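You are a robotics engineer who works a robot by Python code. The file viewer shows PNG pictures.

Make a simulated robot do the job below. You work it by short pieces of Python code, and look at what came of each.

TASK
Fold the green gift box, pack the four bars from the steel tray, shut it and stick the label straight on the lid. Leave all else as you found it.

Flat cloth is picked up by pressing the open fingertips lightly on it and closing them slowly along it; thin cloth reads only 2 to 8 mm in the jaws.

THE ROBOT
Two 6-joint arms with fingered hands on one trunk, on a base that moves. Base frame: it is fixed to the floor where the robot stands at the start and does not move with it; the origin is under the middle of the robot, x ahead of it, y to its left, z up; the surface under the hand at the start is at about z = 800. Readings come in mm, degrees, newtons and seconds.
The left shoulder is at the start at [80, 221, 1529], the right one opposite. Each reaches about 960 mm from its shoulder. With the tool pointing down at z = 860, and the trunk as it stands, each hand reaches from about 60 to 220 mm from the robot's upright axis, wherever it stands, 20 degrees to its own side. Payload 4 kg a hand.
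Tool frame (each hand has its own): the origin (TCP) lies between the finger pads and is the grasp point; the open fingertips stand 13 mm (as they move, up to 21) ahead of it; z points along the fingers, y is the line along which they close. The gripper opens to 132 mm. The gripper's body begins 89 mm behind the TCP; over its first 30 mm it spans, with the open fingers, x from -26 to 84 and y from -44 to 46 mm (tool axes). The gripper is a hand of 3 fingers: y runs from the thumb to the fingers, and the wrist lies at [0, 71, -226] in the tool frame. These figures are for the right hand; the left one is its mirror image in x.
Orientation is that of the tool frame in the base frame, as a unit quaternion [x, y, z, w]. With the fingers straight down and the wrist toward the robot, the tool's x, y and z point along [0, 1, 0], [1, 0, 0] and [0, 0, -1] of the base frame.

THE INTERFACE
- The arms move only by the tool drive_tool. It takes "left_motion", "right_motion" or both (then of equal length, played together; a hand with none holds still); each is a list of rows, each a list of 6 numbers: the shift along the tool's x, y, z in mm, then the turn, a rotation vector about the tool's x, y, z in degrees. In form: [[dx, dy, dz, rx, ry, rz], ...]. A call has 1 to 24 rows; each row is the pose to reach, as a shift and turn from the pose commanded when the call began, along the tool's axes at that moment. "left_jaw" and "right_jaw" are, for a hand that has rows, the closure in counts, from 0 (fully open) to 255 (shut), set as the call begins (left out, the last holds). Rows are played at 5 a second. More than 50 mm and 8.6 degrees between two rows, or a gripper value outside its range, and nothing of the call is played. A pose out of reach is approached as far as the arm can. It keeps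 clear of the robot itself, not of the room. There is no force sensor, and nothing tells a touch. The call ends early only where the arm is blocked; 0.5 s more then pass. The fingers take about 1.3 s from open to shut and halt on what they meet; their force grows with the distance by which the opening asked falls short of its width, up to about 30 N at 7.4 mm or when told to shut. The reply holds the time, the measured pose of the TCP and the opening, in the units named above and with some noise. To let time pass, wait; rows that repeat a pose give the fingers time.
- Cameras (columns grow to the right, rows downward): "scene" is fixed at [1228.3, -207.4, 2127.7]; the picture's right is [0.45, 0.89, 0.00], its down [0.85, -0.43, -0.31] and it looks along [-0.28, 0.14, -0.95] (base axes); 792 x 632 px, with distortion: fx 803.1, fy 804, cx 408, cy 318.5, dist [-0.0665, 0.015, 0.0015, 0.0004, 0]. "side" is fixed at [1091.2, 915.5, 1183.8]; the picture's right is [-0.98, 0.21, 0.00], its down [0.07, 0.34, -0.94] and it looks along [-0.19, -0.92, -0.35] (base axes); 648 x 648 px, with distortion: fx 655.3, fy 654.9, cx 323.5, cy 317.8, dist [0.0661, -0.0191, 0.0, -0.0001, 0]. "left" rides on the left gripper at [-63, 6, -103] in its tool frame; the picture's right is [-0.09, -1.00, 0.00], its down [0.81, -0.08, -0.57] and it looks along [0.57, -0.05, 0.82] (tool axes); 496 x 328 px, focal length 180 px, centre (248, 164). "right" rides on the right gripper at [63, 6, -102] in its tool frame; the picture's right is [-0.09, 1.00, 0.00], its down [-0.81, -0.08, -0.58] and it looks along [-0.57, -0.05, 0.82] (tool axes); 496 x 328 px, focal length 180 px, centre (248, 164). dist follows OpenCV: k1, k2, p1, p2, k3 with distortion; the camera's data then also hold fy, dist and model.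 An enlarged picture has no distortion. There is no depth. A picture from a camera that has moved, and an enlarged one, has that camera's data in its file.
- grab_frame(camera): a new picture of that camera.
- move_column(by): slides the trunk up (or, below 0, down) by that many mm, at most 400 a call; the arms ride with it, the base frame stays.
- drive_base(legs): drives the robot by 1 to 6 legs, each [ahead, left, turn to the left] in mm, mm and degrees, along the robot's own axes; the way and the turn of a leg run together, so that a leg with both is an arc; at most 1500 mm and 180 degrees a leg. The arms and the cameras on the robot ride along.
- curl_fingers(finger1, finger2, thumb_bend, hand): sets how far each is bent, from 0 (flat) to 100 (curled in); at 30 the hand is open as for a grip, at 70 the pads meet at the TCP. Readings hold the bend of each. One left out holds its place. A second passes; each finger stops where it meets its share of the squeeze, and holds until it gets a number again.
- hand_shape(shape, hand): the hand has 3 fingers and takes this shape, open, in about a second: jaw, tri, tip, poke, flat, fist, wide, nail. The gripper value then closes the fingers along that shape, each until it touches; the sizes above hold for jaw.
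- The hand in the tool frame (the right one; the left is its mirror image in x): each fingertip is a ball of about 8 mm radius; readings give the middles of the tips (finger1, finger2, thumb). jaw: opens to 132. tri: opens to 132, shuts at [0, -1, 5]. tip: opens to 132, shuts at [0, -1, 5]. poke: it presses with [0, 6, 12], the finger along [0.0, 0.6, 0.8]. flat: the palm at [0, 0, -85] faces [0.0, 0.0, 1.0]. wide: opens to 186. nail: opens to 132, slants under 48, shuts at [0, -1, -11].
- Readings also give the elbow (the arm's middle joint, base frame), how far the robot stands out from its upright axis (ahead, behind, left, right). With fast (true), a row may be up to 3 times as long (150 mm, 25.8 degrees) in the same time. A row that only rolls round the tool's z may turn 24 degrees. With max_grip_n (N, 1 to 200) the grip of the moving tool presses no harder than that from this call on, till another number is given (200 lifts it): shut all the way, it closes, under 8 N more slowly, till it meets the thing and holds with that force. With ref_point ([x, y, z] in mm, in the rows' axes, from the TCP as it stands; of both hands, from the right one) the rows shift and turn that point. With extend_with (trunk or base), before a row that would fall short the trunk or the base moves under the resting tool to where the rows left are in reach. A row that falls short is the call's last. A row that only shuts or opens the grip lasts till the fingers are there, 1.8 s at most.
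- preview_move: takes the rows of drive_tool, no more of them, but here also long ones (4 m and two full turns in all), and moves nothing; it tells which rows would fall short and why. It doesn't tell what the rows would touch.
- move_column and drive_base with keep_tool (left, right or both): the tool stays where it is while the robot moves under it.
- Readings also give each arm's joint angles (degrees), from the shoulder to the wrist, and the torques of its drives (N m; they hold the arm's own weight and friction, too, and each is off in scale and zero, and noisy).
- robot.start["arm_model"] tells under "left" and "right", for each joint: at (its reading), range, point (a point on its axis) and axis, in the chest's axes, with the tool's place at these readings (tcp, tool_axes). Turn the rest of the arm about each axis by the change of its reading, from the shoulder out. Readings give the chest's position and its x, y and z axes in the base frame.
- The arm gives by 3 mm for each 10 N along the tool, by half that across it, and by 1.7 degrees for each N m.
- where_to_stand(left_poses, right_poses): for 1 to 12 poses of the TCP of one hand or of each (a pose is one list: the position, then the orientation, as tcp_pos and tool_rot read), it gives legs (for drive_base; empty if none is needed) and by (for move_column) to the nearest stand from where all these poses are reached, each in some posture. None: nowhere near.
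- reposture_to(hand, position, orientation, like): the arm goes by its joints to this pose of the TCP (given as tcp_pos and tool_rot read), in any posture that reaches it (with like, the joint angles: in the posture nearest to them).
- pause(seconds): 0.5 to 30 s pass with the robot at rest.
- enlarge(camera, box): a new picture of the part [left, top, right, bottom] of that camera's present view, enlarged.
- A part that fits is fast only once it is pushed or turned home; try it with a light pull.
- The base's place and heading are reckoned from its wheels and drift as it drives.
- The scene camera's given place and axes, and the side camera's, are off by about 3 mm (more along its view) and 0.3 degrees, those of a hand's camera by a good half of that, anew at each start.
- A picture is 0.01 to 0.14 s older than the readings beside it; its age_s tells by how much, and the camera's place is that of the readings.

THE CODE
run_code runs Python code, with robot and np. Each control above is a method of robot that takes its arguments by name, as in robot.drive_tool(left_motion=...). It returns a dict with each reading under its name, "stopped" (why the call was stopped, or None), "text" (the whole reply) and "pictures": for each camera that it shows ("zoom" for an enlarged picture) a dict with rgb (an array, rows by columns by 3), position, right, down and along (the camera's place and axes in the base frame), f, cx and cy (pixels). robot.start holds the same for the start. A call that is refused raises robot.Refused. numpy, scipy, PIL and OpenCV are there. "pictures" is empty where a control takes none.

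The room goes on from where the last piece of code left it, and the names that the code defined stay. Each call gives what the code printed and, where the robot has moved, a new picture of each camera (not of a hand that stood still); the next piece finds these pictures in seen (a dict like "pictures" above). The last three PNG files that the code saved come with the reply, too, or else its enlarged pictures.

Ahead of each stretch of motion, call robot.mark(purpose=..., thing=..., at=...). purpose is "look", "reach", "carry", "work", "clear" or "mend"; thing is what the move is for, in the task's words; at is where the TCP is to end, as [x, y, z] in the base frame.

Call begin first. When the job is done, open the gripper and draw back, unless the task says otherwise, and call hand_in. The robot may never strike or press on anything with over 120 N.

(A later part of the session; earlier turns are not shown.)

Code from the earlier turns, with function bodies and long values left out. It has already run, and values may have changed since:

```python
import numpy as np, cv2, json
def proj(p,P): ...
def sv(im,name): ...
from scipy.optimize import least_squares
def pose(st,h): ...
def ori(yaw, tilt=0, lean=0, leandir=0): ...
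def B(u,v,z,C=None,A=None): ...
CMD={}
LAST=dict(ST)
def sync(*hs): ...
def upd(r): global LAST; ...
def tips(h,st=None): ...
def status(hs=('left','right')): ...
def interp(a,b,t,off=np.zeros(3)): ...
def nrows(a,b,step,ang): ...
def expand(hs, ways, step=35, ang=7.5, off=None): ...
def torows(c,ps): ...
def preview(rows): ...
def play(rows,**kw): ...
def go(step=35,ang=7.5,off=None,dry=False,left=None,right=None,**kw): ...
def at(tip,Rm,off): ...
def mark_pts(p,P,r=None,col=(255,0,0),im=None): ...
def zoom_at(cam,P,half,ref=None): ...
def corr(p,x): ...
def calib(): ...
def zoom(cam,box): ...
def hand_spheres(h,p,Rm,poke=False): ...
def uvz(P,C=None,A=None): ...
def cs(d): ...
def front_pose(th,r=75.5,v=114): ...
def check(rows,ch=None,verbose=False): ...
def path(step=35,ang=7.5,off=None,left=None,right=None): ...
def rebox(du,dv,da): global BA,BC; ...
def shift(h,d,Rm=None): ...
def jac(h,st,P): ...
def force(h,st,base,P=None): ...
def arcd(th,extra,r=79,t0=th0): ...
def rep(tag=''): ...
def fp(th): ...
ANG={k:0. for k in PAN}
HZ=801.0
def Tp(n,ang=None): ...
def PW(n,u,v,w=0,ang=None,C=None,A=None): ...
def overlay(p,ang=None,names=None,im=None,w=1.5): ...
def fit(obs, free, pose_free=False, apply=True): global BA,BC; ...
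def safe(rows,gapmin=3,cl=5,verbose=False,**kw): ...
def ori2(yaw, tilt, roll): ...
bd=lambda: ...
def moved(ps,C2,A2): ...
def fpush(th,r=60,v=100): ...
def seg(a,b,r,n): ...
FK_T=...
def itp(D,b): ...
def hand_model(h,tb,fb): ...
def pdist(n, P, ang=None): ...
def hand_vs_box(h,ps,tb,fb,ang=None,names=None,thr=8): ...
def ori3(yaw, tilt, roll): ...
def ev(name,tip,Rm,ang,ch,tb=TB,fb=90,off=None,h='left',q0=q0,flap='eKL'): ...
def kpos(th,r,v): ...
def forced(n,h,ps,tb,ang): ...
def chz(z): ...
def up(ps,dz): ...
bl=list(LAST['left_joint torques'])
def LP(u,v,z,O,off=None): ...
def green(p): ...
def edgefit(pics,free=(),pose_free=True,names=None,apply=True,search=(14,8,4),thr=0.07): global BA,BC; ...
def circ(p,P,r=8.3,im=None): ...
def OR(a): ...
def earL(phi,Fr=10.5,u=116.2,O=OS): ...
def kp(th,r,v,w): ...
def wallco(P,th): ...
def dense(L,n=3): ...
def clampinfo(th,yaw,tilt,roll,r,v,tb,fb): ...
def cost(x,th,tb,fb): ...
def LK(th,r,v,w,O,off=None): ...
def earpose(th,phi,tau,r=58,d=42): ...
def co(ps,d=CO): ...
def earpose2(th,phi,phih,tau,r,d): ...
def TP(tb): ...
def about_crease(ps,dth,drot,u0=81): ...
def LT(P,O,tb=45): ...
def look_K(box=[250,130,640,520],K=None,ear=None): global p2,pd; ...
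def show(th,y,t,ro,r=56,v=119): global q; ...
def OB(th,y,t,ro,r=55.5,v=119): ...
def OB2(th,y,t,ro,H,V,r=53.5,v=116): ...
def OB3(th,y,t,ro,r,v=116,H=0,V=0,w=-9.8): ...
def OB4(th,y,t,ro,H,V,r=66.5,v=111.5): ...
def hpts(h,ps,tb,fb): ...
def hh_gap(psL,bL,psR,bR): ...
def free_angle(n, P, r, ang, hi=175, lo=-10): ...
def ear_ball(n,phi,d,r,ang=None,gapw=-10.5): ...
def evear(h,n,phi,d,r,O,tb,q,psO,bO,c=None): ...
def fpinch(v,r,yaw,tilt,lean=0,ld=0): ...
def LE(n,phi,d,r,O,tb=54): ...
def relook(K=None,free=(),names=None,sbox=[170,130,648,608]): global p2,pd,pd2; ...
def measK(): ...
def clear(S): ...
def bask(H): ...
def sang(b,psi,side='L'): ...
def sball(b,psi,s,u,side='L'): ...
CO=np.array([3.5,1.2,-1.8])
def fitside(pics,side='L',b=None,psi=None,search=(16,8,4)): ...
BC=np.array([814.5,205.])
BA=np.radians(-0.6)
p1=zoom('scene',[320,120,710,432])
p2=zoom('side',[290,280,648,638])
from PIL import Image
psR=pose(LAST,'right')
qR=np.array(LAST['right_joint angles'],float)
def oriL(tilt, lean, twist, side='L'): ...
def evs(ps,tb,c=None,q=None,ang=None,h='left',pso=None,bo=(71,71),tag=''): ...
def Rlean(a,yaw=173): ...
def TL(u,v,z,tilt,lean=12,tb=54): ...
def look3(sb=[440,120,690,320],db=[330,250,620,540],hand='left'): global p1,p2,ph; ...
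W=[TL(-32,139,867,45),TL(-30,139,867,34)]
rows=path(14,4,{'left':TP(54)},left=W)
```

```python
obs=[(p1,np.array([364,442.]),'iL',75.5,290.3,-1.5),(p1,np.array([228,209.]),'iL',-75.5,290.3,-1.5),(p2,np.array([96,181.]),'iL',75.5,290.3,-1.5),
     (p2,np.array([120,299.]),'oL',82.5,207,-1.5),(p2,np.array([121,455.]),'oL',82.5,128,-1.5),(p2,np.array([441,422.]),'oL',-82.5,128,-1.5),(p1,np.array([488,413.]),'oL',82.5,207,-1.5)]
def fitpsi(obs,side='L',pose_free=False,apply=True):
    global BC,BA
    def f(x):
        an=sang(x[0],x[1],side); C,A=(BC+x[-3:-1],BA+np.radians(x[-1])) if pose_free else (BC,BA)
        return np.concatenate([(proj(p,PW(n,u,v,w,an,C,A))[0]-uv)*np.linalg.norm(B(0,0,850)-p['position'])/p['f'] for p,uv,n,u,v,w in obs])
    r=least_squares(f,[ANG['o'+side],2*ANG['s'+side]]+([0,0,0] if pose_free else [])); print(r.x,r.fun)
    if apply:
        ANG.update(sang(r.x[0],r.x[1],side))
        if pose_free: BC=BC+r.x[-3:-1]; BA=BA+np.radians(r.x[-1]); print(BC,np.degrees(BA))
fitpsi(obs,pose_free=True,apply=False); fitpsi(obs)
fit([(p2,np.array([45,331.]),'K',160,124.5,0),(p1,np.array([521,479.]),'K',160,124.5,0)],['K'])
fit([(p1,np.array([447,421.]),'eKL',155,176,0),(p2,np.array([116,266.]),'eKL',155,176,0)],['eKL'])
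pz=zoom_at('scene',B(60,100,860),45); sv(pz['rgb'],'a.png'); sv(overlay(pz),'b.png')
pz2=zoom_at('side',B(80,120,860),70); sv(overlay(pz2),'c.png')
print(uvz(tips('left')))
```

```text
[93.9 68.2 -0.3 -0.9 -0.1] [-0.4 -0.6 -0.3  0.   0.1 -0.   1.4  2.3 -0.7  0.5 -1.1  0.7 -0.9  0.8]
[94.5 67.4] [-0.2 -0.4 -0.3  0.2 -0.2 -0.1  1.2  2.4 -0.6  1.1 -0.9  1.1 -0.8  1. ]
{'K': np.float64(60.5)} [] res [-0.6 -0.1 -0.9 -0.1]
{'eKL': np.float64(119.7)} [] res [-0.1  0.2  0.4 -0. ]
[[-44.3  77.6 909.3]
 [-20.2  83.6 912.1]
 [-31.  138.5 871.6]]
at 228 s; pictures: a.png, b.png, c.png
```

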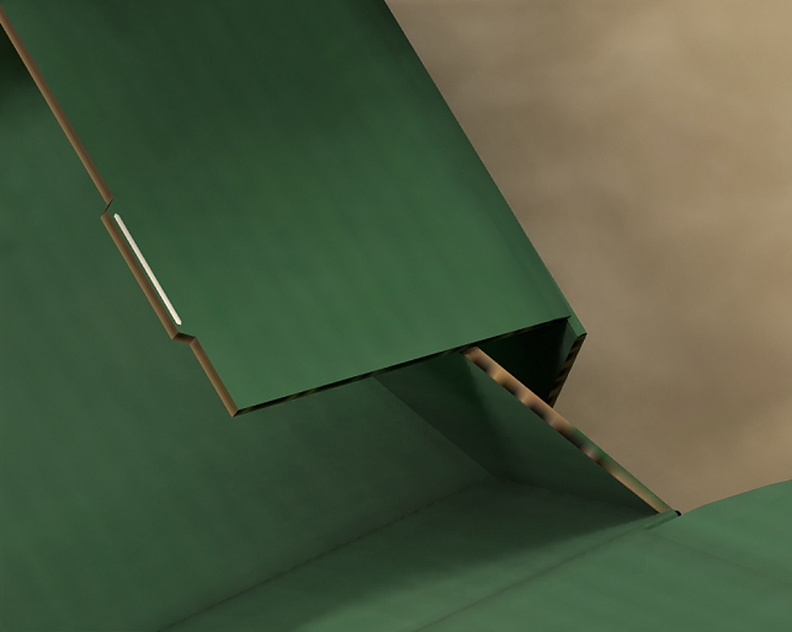

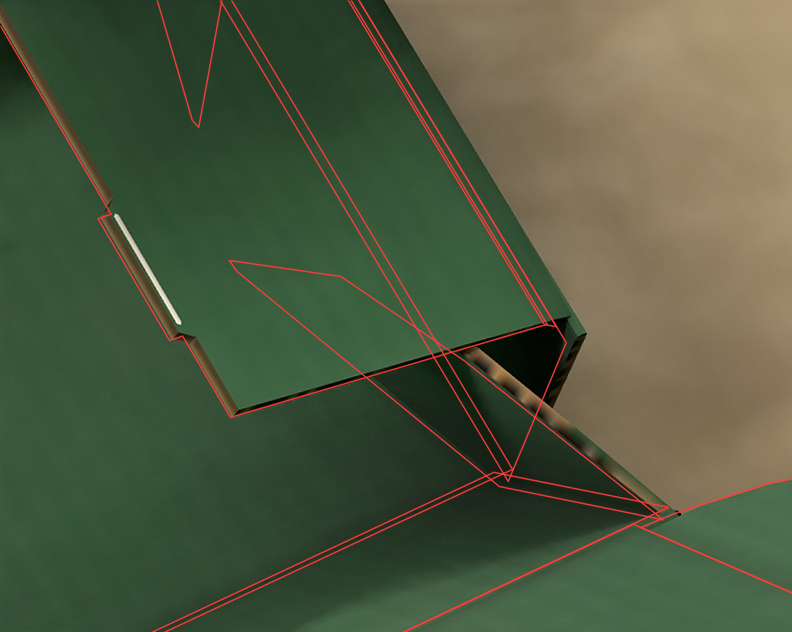

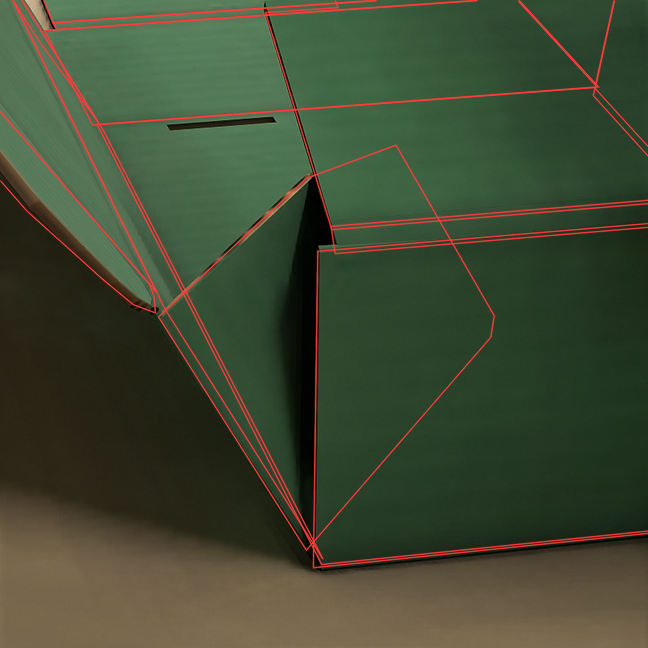

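```python
from scipy.optimize import minimize
def earpts(K,phi):
    K,phi=np.radians([K,phi]); rd=np.vstack([np.linspace([77.5,0],[74,51.5],18),np.linspace([74,51.5],[62,77.5],12),np.linspace([62,77.5],[7,77.5],10)])
    r,d=rd.T; return np.c_[81+r*np.cos(K)-d*np.sin(K)*np.sin(phi),124.5+d*np.cos(phi),801+r*np.sin(K)+d*np.cos(K)*np.sin(phi)]
def panel(b,psi):
    Rm,t=Tp('iL',sang(b,psi)); return Rm,t+np.array([0,0,HZ])
def pen(K,phi,b,psi):
    Rm,t=panel(b,psi); P=earpts(K,phi); q=(P-t)@Rm; s=q[:,1]-213.3; side=78.5-3*s/77-q[:,0]; d=2.5-q[:,2]
    # where the ear's edge crosses the panel's side edge
    c=[]
    for i in range(len(P)-1):
        if side[i]*side[i+1]<0:
            a=side[i]/(side[i]-side[i+1]); 
            if -6<s[i]<78: c.append((d[i]+a*(d[i+1]-d[i]),q[i]+a*(q[i+1]-q[i]),i+a))
    m=(side>0)&(s<78)&(s>-6)
    for i in np.where(m)[0]: c.append((d[i],q[i],i))
    return max(c,key=lambda x:x[0]) if c else (-9,None,0)
def simear(pathbp,K=60.5,phi=119.7,mu=0.0,kw=3.4,K0=59.3,show=4):
    prev=pathbp[0]
    for j,(b,psi) in enumerate(pathbp):
        def loc(K_,p_,b_,s_,ii):
            P=earpts(K_,p_); i=int(ii); a=ii-i; X=P[i]*(1-a)+P[min(i+1,len(P)-1)]*a; Rm,t=panel(b_,s_); return ((X-t)@Rm)[:2]
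        Kn,pn=K,phi; N=getattr(simear,'N',100.) if j else 100.
        for it in range(3):
            ii=pen(Kn,pn,b,psi)[2]; x0=loc(K,phi,*prev,ii)
            def E(x):
                e=0.5*kw*(x[0]-K0)**2+(0.5*(x[1]-71)**2 if x[1]<137 else 0.5*66**2+66*(x[1]-137)+.145*(x[1]-137)**2)
                return e+0.5*400*max(0,pen(*x,b,psi)[0])**2+0.5*400*max(0,(88-(90-b)*1.0)-x[1])**2+mu*N*np.sqrt(((loc(*x,b,psi,ii)-x0)**2).sum()+1e-3)
            r=minimize(E,[Kn,pn],method='Nelder-Mead',options=dict(xatol=.02,fatol=.02,initial_simplex=np.array([[Kn,pn],[Kn+.5,pn],[Kn,pn+.5]]))); Kn,pn=r.x; N=0.5*N+0.5*400*max(0,pen(Kn,pn,b,psi)[0])
        K,phi=Kn,pn; prev=(b,psi); simear.N=N
        if j%show==0: print(f'({b:.0f},{psi:.0f}) K{K:.0f} p{phi:.0f} N{N:.0f}',end=' | ')
    print()
def lin(*w,n=16): return [tuple(x) for a,b in zip(w[:-1],w[1:]) for x in np.linspace(a,b,n)]
import time; t0=time.time()
for mu in (0,0.3):
    print('mu',mu)
    simear(lin((94.5,67.4),(90,90),(90,125),n=12),mu=mu)
    simear(lin((94.5,67.4),(78,105),(78,140),n=12),mu=mu)
print(time.time()-t0)
```

```text
mu 0
(94,67) K65 p116 N109 | (93,76) K82 p91 N111 | (91,84) K81 p89 N109 | (90,90) K81 p88 N107 | (90,103) K81 p88 N109 | (90,115) K80 p88 N118 | 
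(94,67) K65 p116 N109 | (88,81) K80 p88 N109 | (82,95) K81 p80 N109 | (78,105) K83 p76 N115 | (78,118) K82 p76 N747 | (78,130) K78 p75 N1921 | 
mu 0.3
(94,67) K60 p117 N70 | (93,76) K60 p120 N240 | (91,84) K61 p127 N359 | (90,90) K63 p135 N437 | (90,103) K47 p141 N61 | (90,115) K46 p151 N77 | 
(94,67) K60 p117 N70 | (88,81) K60 p118 N267 | (82,95) K62 p129 N421 | (78,105) K65 p146 N294 | (78,118) K52 p143 N0 | (78,130) K55 p147 N0 | 
17.88752293586731
at 228 s; pictures: none, as the robot has not moved
```

```python
pa=zoom('scene',[420,250,700,400]); pb=zoom('side',[170,160,470,460])
edgefit([pa,pb],free=['lid','dR','dL','tuck'],pose_free=False,names=['lid','tuck','dR','dL'],search=(12,8,4))
sv(overlay(pa),'a.png'); sv(overlay(pb),'b.png')
def hookpose(ang,v=-146,eng=11,head=160,tilt=-28,tb=50,gapw=-10.5):
    ue=313-24*(abs(v)-116.5)/69.5
    return at(PW('dR',ue-eng,v,gapw,ang),ori(head,tilt),TP(tb))
q=qR
for K_,l_ in ((ANG['K'],ANG['lid']),(70,0),(80,6),(90,13)):
    an={**ANG,'K':K_,'lid':l_}; ps=hookpose(an,eng=11 if K_<65 else 16); print(ps[0].round()); q=evs(ps,50,h='right',q=q,ang=an,bo=(54,54),tag=str(round(K_)))
```

```text
{'lid': np.float64(-5.7), 'dR': np.float64(0.2), 'dL': np.float64(0.8), 'tuck': np.float64(-1.7)} [] med 0.3 {'lid': 2, 'tuck': 45, 'dR': 30, 'dL': 29}
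[979.  66. 955.]
60 e0.0 [   1   61   40  -29  -38 -149] [ 820  124 1122] [11, 163, 159, 462] gap 148 172 {'thumb/dR': -7}
[935.  67. 975.]
70 e0.0 [   1   52   62  -23  -50 -157] [ 776  125 1141] [4, 109, 155, 441] gap 135 162 {'thumb/dR': -7}
[888.  68. 988.]
80 e0.0 [   1   45   78  -21  -58 -161] [ 729  125 1155] [11, 72, 118, 430] gap 130 160 {'thumb/dR': -3}
[837.  69. 990.]
90 e0.0 [   1   38   92  -20  -64 -164] [ 678  126 1156] [14, 41, 84, 422] gap 135 166 {'thumb/dR': 1}
at 228 s; pictures: a.png, b.png
```

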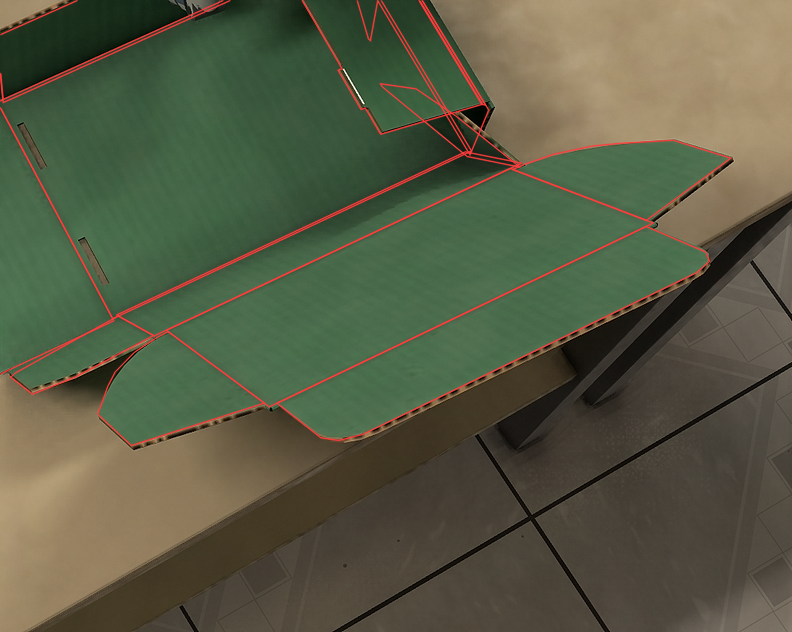

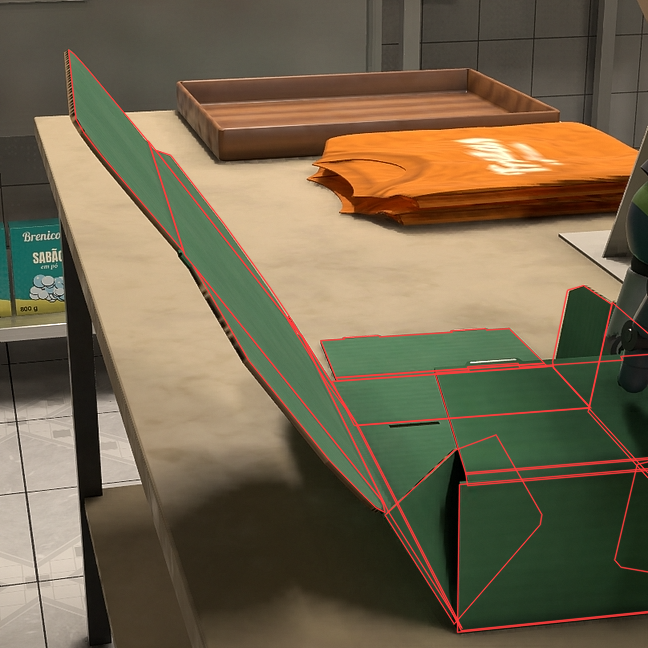

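```python
def hookpose(ang,v=-146,eng=9,head=152,tilt=-29,tb=50,gapw=-19):
    ue=313-24*(abs(v)-116.5)/69.5
    return at(PW('dR',ue-eng,v,gapw,ang),ori(head,tilt),TP(tb))
H0=hookpose(ANG); j2,tp=itp(FK_T,50); ld=H0[1]@np.array([0,*(j2-tp)]); ld/=np.linalg.norm(ld); print(ld)
pre=(H0[0]+ld*36,H0[1])
print(hand_vs_box('right',H0,50,50,ANG,thr=15),hand_vs_box('right',pre,50,50,ANG,thr=15))
c0=CMD['right']
W=[up(c0,4),up(c0,9),up(c0,32),(c0[0]+[8,-4,68],ori(171,-5)),(np.array([800,165,965.]),ori(164,-14)),(pre[0]+[-50,22,12],ori(155,-26)),pre]
rows=path(40,7.5,right=W)
for ps in rows['right']: print(ps[0].round(),hand_vs_box('right',ps,50,50,ANG,thr=14),hh_gap(pose(LAST,'left'),(54,54),ps,(50,50)))
check(rows)
```

```text
[-0.2  0.1  1. ]
{'thumb/dR': -3, 'fing/lid': -5, 'fing/dR': 4} {'thumb/dR': 6}
[726. 205. 850.] {} 44
[726. 205. 855.] {} 45
[726. 205. 878.] {} 54
[734. 201. 914.] {} 72
[756. 189. 931.] {} 72
[778. 177. 948.] {} 73
[800. 165. 965.] {} 83
[833. 148. 973.] {} 100
[866. 131. 982.] {} 108
[899. 114. 990.] {} 117
[932.  97. 998.] {} 129
[957.  86. 992.] {} 137
[982.  75. 986.] {'thumb/dR': 6} 148
rows 13 {'err': 0, 'gap': 57, 'dq': 14, 'stand': 31, 'disp': 30, 'table': 42, 'basket': 368}
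at 228 s; pictures: none, as the robot has not moved
```

```python
def hookpose(ang,v=-146,eng=9,head=162,tilt=-26,lean=6,tb=50,gapw=-19):
    ue=313-24*(abs(v)-116.5)/69.5
    return at(PW('dR',ue-eng,v,gapw,ang),ori(head,tilt,lean,-90),TP(tb))
for head,tilt,lean,tb in ((162,-26,6,50),(162,-24,7,48),(164,-25,8,50),(160,-22,6,48),(164,-22,9,52)):
    ps=hookpose(ANG,head=head,tilt=tilt,lean=lean,tb=tb,gapw=-21); evs(ps,tb,h='right',ang=ANG,bo=(54,54),tag=f'{head} {tilt} {lean} {tb}'); print(hand_vs_box('right',ps,tb,tb,ANG,thr=15))
```

```text
162 -26 6 50 e0.0 [   1   66   30  -35  -34 -149] [ 832  131 1117] [29, 192, 155, 472] gap 144 169 {'thumb/dR': -2, 'fing/lid': 1, 'fing/dR': 1}
{'thumb/dR': -2, 'fing/lid': 1, 'fing/dR': 1}
162 -24 7 48 e0.0 [   0   67   28  -34  -35 -149] [ 834  134 1122] [35, 200, 156, 475] gap 143 167 {'thumb/dR': -3, 'fing/lid': 6, 'fing/dR': 6}
{'thumb/dR': -3, 'fing/lid': 6, 'fing/dR': 6}
164 -25 8 50 e0.0 [   1   66   29  -32  -34 -153] [ 833  129 1119] [30, 194, 156, 474] gap 146 171 {'thumb/dR': -2, 'fing/lid': 3, 'fing/dR': 2}
{'thumb/dR': -2, 'fing/lid': 3, 'fing/dR': 2}
160 -22 6 48 e0.0 [   0   74   15  -39  -34 -141] [ 842  136 1129] [67, 242, 160, 484] gap 143 168 {'thumb/dR': -2}
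{'thumb/dR': -2, 'fing/lid': 8, 'fing/dR': 8}
164 -22 9 52 e1.2 [   1   75   12  -38  -30 -146] [ 842  130 1129] [72, 252, 162, 488] gap 148 174 {'thumb/dR': 1, 'fing/lid': 3, 'fing/dR': 2}
{'thumb/dR': 1, 'fing/lid': 3, 'fing/dR': 2}
at 228 s; pictures: none, as the robot has not moved
```

```python
HK=dict(head=162,tilt=-24.5,lean=7,tb=48)
H0=hookpose(ANG,gapw=-22,**HK); j2,tp=itp(FK_T,48); ld=H0[1]@np.array([0,*(j2-tp)]); ld/=np.linalg.norm(ld)
pre=(H0[0]+ld*38,H0[1])
W=[up(c0,4),up(c0,9),up(c0,32),(c0[0]+[8,-4,68],ori(171,-5)),(np.array([800,165,965.]),ori(167,-14,3,-90)),(pre[0]+[-50,22,10],ori(163,-23,6,-90)),pre]
rows=path(40,7.5,right=W)
print([hand_vs_box('right',ps,48,48,ANG,thr=12) for ps in rows['right'][-3:]])
robot.mark(purpose='reach',thing='lid of the gift box, to hold the back wall upright',at=pre[0].tolist())
safe(rows,right_jaw=115); status()
pa=zoom('scene',[420,150,700,400]); pb=zoom('side',[170,160,600,590])
sv(circ(pa,tips('right'),im=overlay(pa)),'a.png'); sv(circ(pb,tips('right'),im=overlay(pb)),'b.png')
```

```text
[{}, {}, {'thumb/dR': 6}]
rows 13 {'err': 0, 'gap': 57, 'dq': 13, 'stand': 24, 'disp': 30, 'table': 42, 'basket': 368}
l tcp [785.7 314.4 894.6] off [-2.7 -1.6  6.2] [-0.4 -0.2 -0.3] w 52.9 q [ -18   48   65   -9 -105  -69] {'stand': 285, 'disp': 159, 'table': 123, 'basket': 129}
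   tips [[773.7, 281.6, 907.6], [797.3, 285.1, 912.2], [787.3, 340.2, 871.8]] bend [54.0, 54.0, 54.0] tq [-0.77, 10.74, -4.2, 3.49, -0.48, 0.14, -0.21]
r tcp [979.5  73.3 986.1] off [ 1.8  2.2 -0.4] [0.2 0.  0.4] w 71.8 q [   0   64   41  -29  -43 -156] {'stand': 29, 'disp': 175, 'table': 189, 'basket': 460}
   tips [[939.7, 70.1, 963.2], [947.0, 92.3, 960.7], [1019.5, 62.9, 1002.1]] bend [48.0, 48.0, 48.0] tq [0.37, 35.91, 1.72, 4.96, -0.49, 1.04, 0.05]
chest [54.7, 355.5, 1239.3] t 232.3 gap 136
at 232 s; pictures: scene, right, side, a.png, b.png
```

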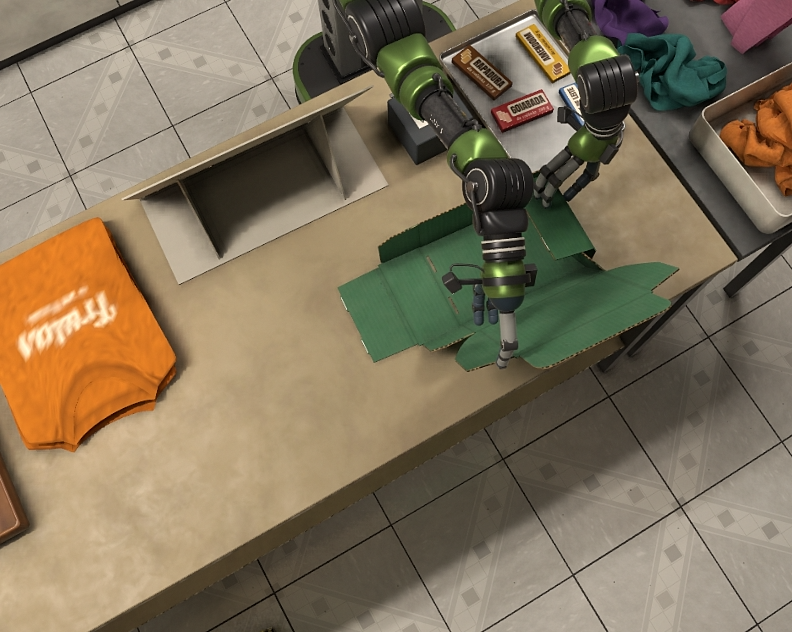

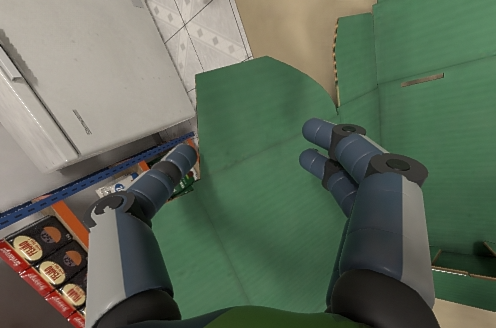

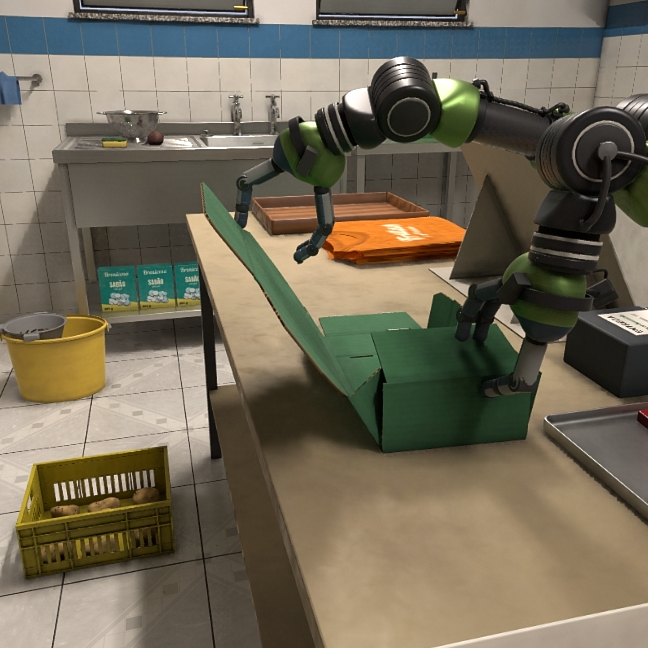

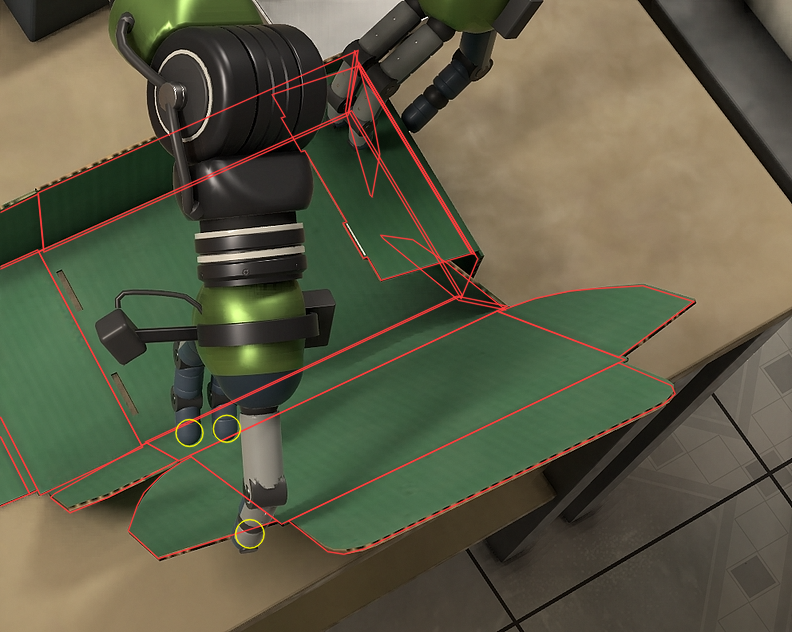

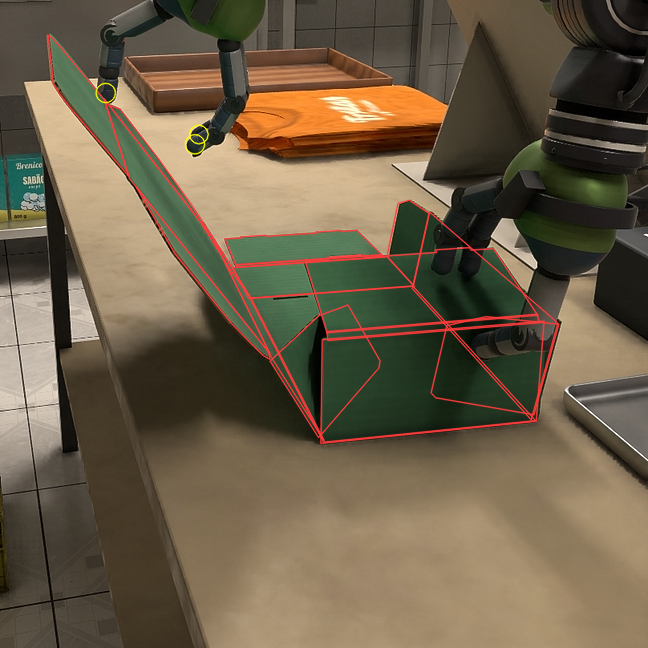

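```python
def hooktouch(K_,l_,eng,tilt):
    an={**ANG,'K':K_,'lid':l_,'dR':2}
    for g in np.arange(-26,-8,.5):
        ps=hookpose(an,eng=eng,gapw=g,**{**HK,'tilt':tilt}); P,r=hpts('right',ps,48,48)['thumb']
        if (pdist('dR',P,an)[0]-r).min()<0.1 and g>-26: break
    return ps,an,g
H0=hookpose(ANG,eng=7,gapw=-22,**HK)
W=[H0]
for K_,l_,eng,tilt in ((65,-2,10,-24.5),(71,2,13,-25),(78,7,16,-26),(85,12,18,-27)):
    ps,an,g=hooktouch(K_,l_,eng,tilt); W.append(ps); print(g,ps[0].round(),hand_vs_box('right',ps,48,48,an,thr=12))
rows=path(22,7.5,right=W)
robot.mark(purpose='work',thing='back wall of the gift box, drawn upright by the lid',at=W[-1][0].tolist())
safe(rows); status()
pa=zoom('scene',[420,150,700,400]); pb=zoom('side',[200,160,600,560])
sv(pa['rgb'],'a.png'); sv(pb['rgb'],'b.png')
```

```text
-21.5 [963.  64. 965.] {'thumb/dR': 0}
-19.0 [932.  64. 978.] {'thumb/dR': 0}
-16.0 [894.  65. 986.] {'thumb/dR': 0}
-12.5 [855.  66. 986.] {'thumb/tuck': 10, 'thumb/dR': 0}
rows 10 {'err': 0, 'gap': 119, 'dq': 9, 'stand': 9, 'disp': 45, 'table': 90, 'basket': 418}
l tcp [784.7 313.9 891.4] off [-3.7 -2.1  3. ] [-0.  -0.2 -0.1] w 53.6 q [ -18   48   64   -9 -105  -69] {'stand': 284, 'disp': 158, 'table': 121, 'basket': 129}
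   tips [[772.8, 280.9, 904.2], [796.3, 284.5, 908.8], [786.3, 339.9, 868.8]] bend [54.0, 54.0, 54.0] tq [-0.34, 13.34, -3.87, 4.51, 0.19, 0.26, -0.22]
r tcp [856.1  67.  988.1] off [1.4 1.3 1.6] [0.  0.4 0.2] w 72.6 q [   0   40   88  -22  -61 -169] {'stand': 20, 'disp': 45, 'table': 91, 'basket': 418}
   tips [[817.1, 63.4, 963.9], [824.5, 85.6, 961.3], [896.9, 56.4, 1006.6]] bend [48.0, 48.0, 48.0] tq [0.39, 28.83, 1.62, 4.14, -0.42, 1.22, -0.01]
chest [55.1, 355.4, 1239.3] t 235.8 gap 119
at 236 s; pictures: scene, right, left, side, a.png, b.png
```

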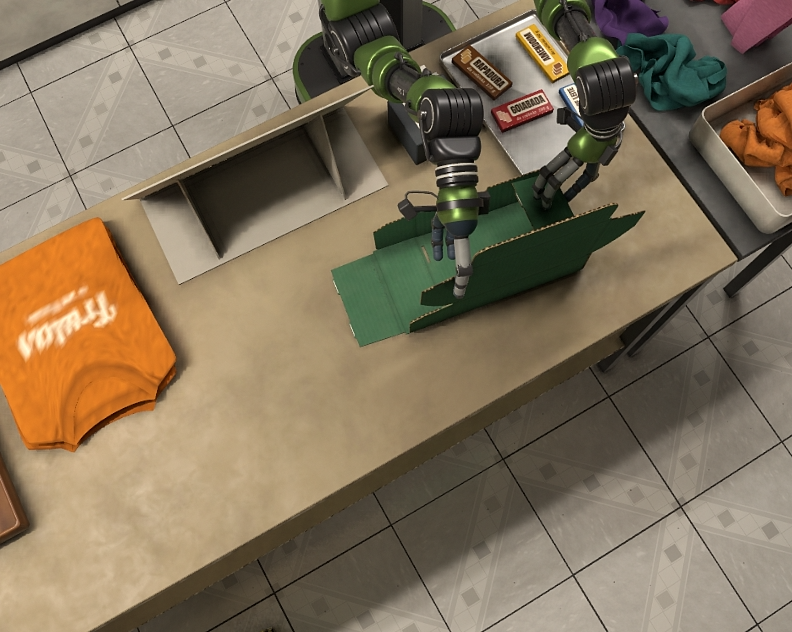

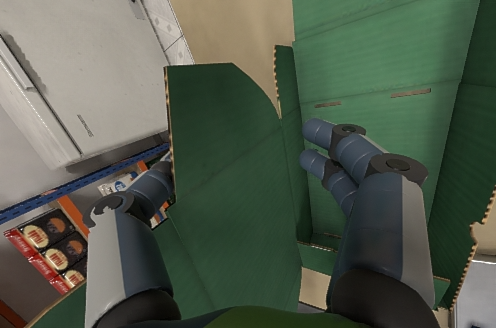

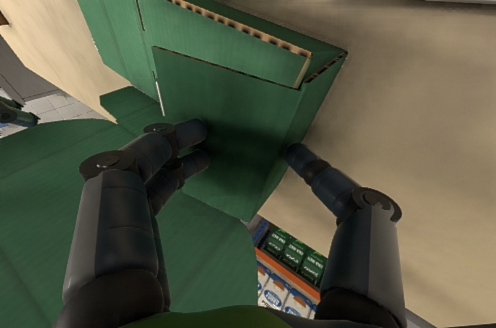

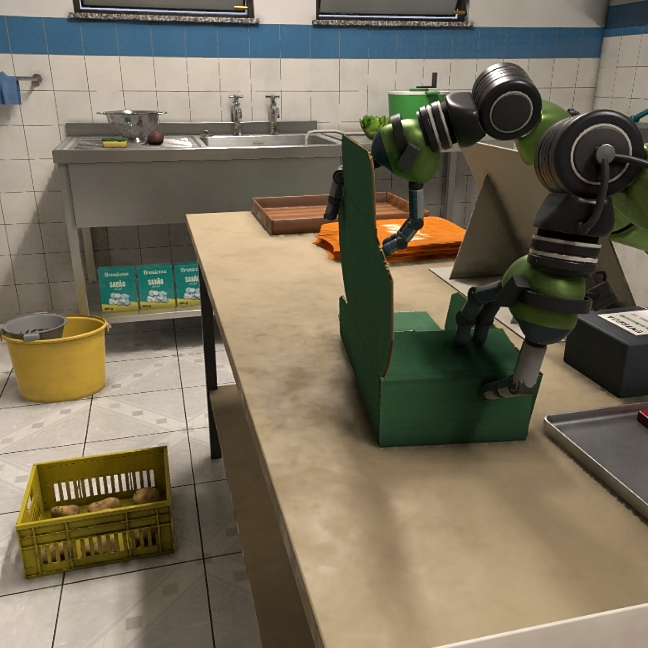

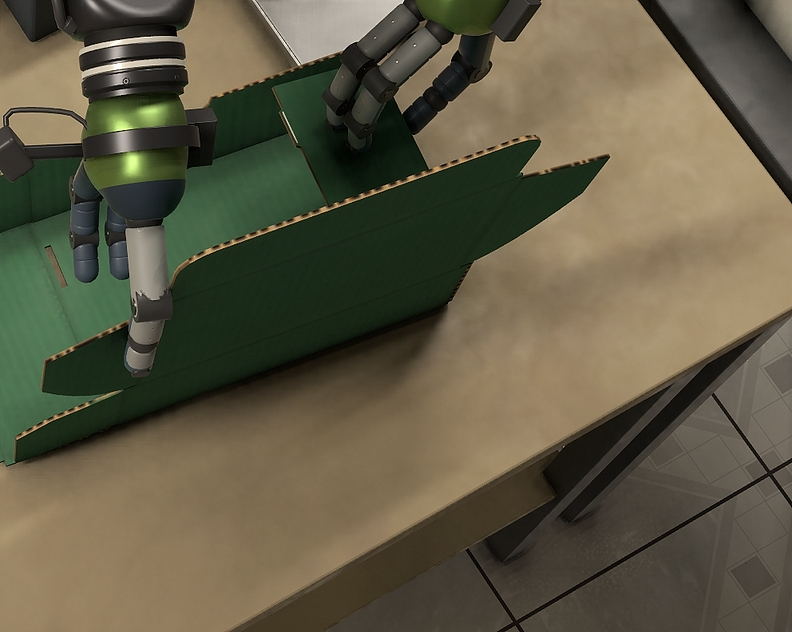

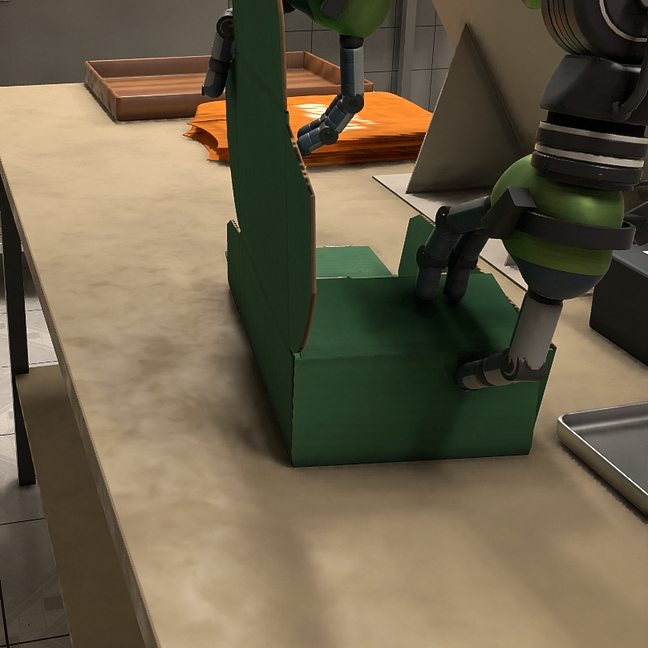

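```python
pa=zoom('scene',[320,130,660,400]); pb=zoom('side',[320,280,580,500])
ANG.update(K=88,lid=5,eKL=92)
BA0,BC0=BA,BC.copy()
obs=[(pb,np.array([0,0.]),'oL',0,0,0)]
sv(pa['rgb'],'a.png'); sv(pb['rgb'],'b.png')
pr=robot.grab_frame(camera='right')['pictures']['right']; z=zoom('right',[260,200,480,328]); sv(z['rgb'],'c.png')
```

```text
at 236 s; pictures: a.png, b.png, c.png
```

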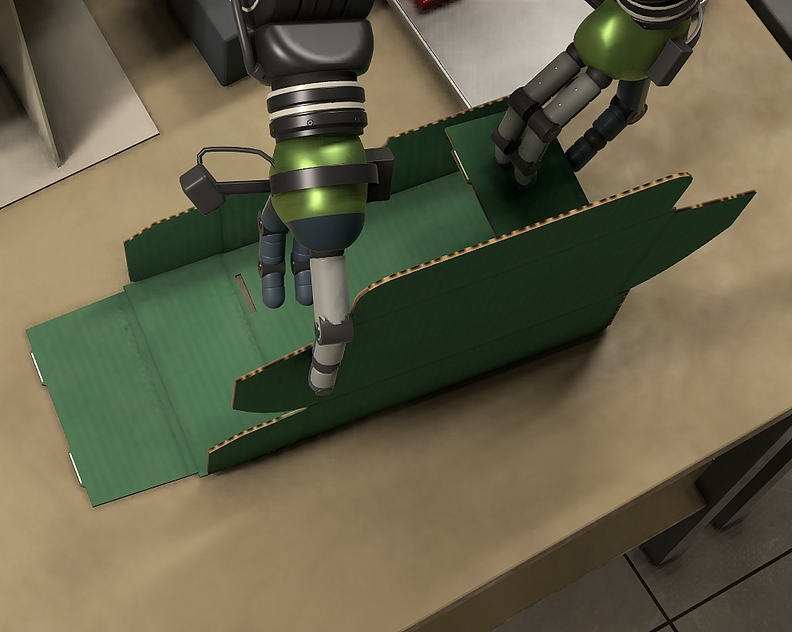

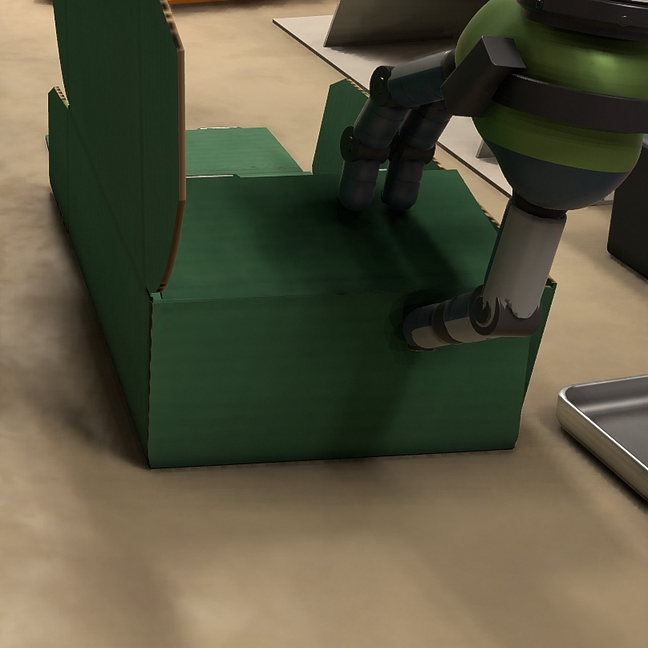

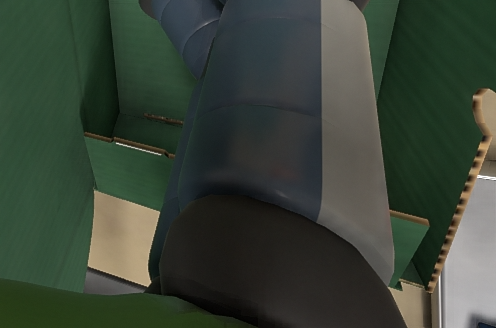

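```python
obs=[(pa,np.array([26,329.]),'iR',-75.5,-290.3,1.5),(pa,np.array([93,505.]),'iR',75.5,-290.3,1.5),(pb,np.array([150,468.]),'oL',82.5,128,-1.5),(pb,np.array([514,448.]),'oL',-82.5,128,-1.5),
 (pb,np.array([151,301.]),'oL',82.5,207,-1.5),(pa,np.array([444,128.]),'iL',-75.5,290.3,-1.5),(pb,np.array([457,170.]),'iL',-75.5,290.3,-1.5),(pa,np.array([629,290.]),'oL',82.5,207,-1.5)]
fitpsi(obs,pose_free=True)
fit([(pa,np.array([755,191.]),'dL',289,186,0),(pb,np.array([181,50.]),'dL',289,186,0),(pb,np.array([182,200.]),'dL',231,186,0),(pa,np.array([209,450.]),'eKR',143,-202,0),(pa,np.array([677,210.]),'lid',320,116.5,0),(pa,np.array([235,380.]),'dR',289,-186,0)],['K','lid','dL','dR','eKR'])
fit([(pb,np.array([553,284.]),'F',-160,124.5,0),(pa,np.array([126,241.]),'eFR',-143,-202,0)],['F'])
sv(overlay(pa),'a.png'); sv(circ(pb,tips('left'),im=overlay(pb)),'b.png'); print(uvz(tips('left')))
```

```text
[ 91.7  75.9 -11.   -4.6  -5.1] [-0.1  0.3 -0.8  0.3 -1.1  0.7  0.2  1.3  0.9  1.   0.5  0.2 -0.5  0.  -1.3 -0.6]
[802.8 198. ] -6.124070041546884
{'K': np.float64(87.7), 'lid': np.float64(-0.8), 'dL': np.float64(2.8), 'dR': np.float64(1.1), 'eKR': np.float64(-0.5)} [] res [-1.7  0.5 -0.4  0.3  0.  -0.  -1.6  0.6 -3.   1.4 -1.   0.4]
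{'F': np.float64(81.1)} [] res [ 0.4  0.7 -1.8  1.6]
[[-38.6  79.3 904.2]
 [-15.6  85.4 908.8]
 [-31.5 139.3 868.8]]
at 236 s; pictures: a.png, b.png
```

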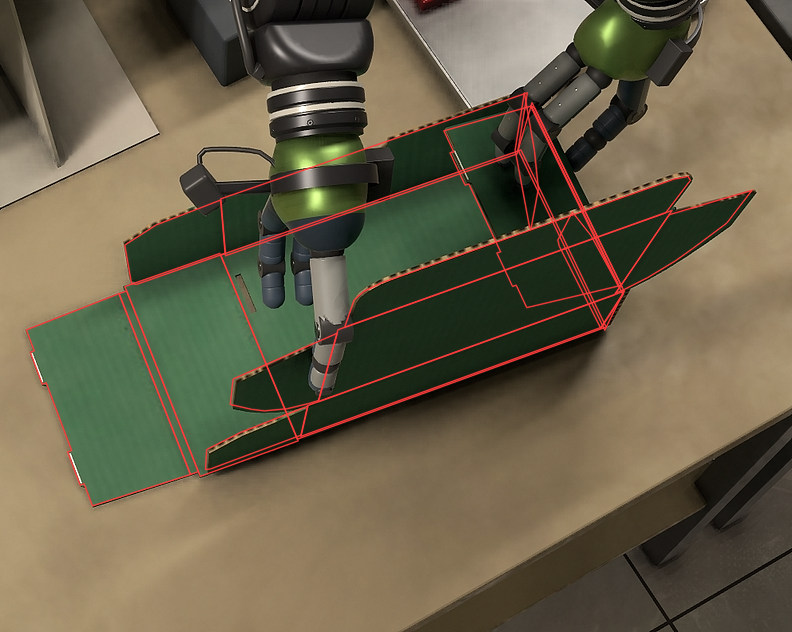

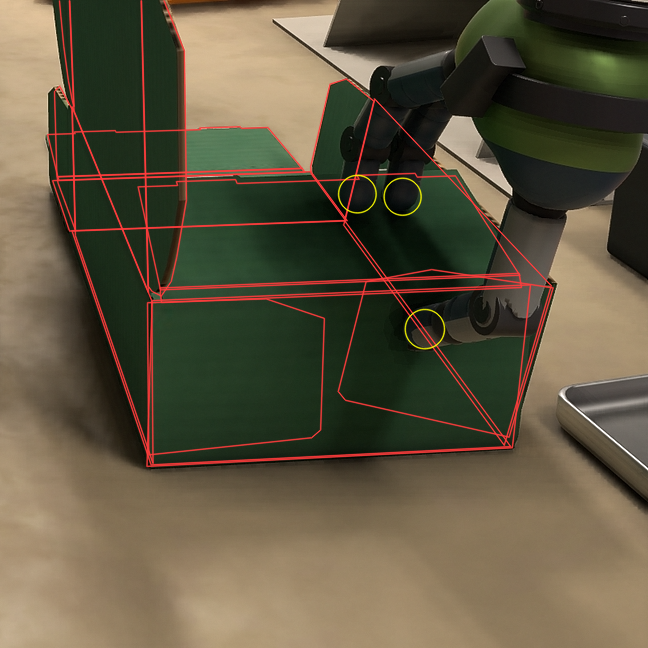

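```python
psR=pose(LAST,'right'); q=np.array(LAST['left_joint angles'],float)
CO=np.array([3.0,1.5,-1.0])
for tilt,z in ((22,867),(10,866),(0,864),(-6,862)):
    ps=at(B(-31,138.5,z),oriL(tilt,13,0),TP(54)); H=hpts('left',ps,54,54); f=uvz(H['fing'][0][0])
    psi=next(p for p in np.arange(70,180,1.) if (pdist('iL',H['fing'][0],sang(90,p))[0]-H['fing'][1]).min()>0.01 and pdist('iL',H['fing'][0][:1],sang(90,p))[1][0]<0)
    q=evs(ps,54,q=q,bo=(48,48),ang=sang(90,psi),tag=f'{tilt} {f.round()} psi{psi}')
```

```text
22 [-42.  73. 889.] psi96.0 e0.0 [ -23   51   59  -21 -105  -73] [ 733  330 1115] [240, 149, 121, 158] gap 69 98 {'thumb/oL': 0, 'fing/iL': 1}
10 [-42.  70. 874.] psi111.0 e0.0 [ -27   54   51  -33 -104  -73] [ 728  279 1106] [198, 137, 108, 189] gap 27 51 {'thumb/oL': 0, 'fing/iL': 0}
0 [-42.  69. 860.] psi124.0 e0.0 [ -30   58   41  -42 -103  -70] [ 723  239 1089] [167, 125, 94, 219] gap 7 21 {'thumb/oL': 0, 'fing/iL': 1}
-6 [-42.  70. 851.] psi131.0 e0.0 [ -32   61   32  -47 -101  -67] [ 721  216 1074] [151, 119, 84, 243] gap 2 11 {'thumb/oL': 0, 'fing/iL': 0}
at 236 s; pictures: none, as the robot has not moved
```

```python
W=[TL(-31,139,867,22,13),TL(-31,139,863,12,13),TL(-31,139,853,10,13)]
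rows=path(8,4,{'left':TP(54)},left=W)
robot.mark(purpose='work',thing='left side wall of the gift box',at=W[-1][0].tolist())
safe(rows); status()
pa=zoom('scene',[320,130,660,400]); pb=zoom('side',[320,280,580,500])
sv(pa['rgb'],'a.png'); sv(pb['rgb'],'b.png')
ph=robot.grab_frame(camera='left')['pictures']['left']; Image.fromarray(ph['rgb']).resize((992,656),Image.LANCZOS).save('c.png')
```

```text
rows 9 {'err': 0, 'gap': 36, 'dq': 3, 'stand': 200, 'disp': 132, 'table': 94, 'basket': 140}
l tcp [782.2 304.7 863. ] off [-3.  -2.2  1. ] [-0.1 -0.1  0.1] w 52.6 q [ -27   54   51  -33 -103  -72] {'stand': 196, 'disp': 129, 'table': 94, 'basket': 184}
   tips [[768.3, 269.6, 860.2], [790.9, 269.9, 867.3], [787.2, 339.0, 853.1]] bend [53.0, 54.0, 54.0] tq [-1.56, 14.49, -3.93, 4.24, 0.15, 0.29, -0.21]
r tcp [856.   66.7 987.9] off [1.3 1.  1.4] [0.  0.4 0.2] w 72.1 q [   0   40   88  -22  -61 -169] {'stand': 20, 'disp': 45, 'table': 90, 'basket': 418}
   tips [[817.0, 63.1, 963.7], [824.4, 85.3, 961.1], [895.9, 55.9, 1005.7]] bend [48.0, 48.0, 48.0] tq [0.35, 28.23, 1.56, 4.23, -0.37, 1.02, 0.03]
chest [55.0, 355.1, 1239.3] t 238.3 gap 34
at 238 s; pictures: scene, left, side, a.png, b.png, c.png
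```

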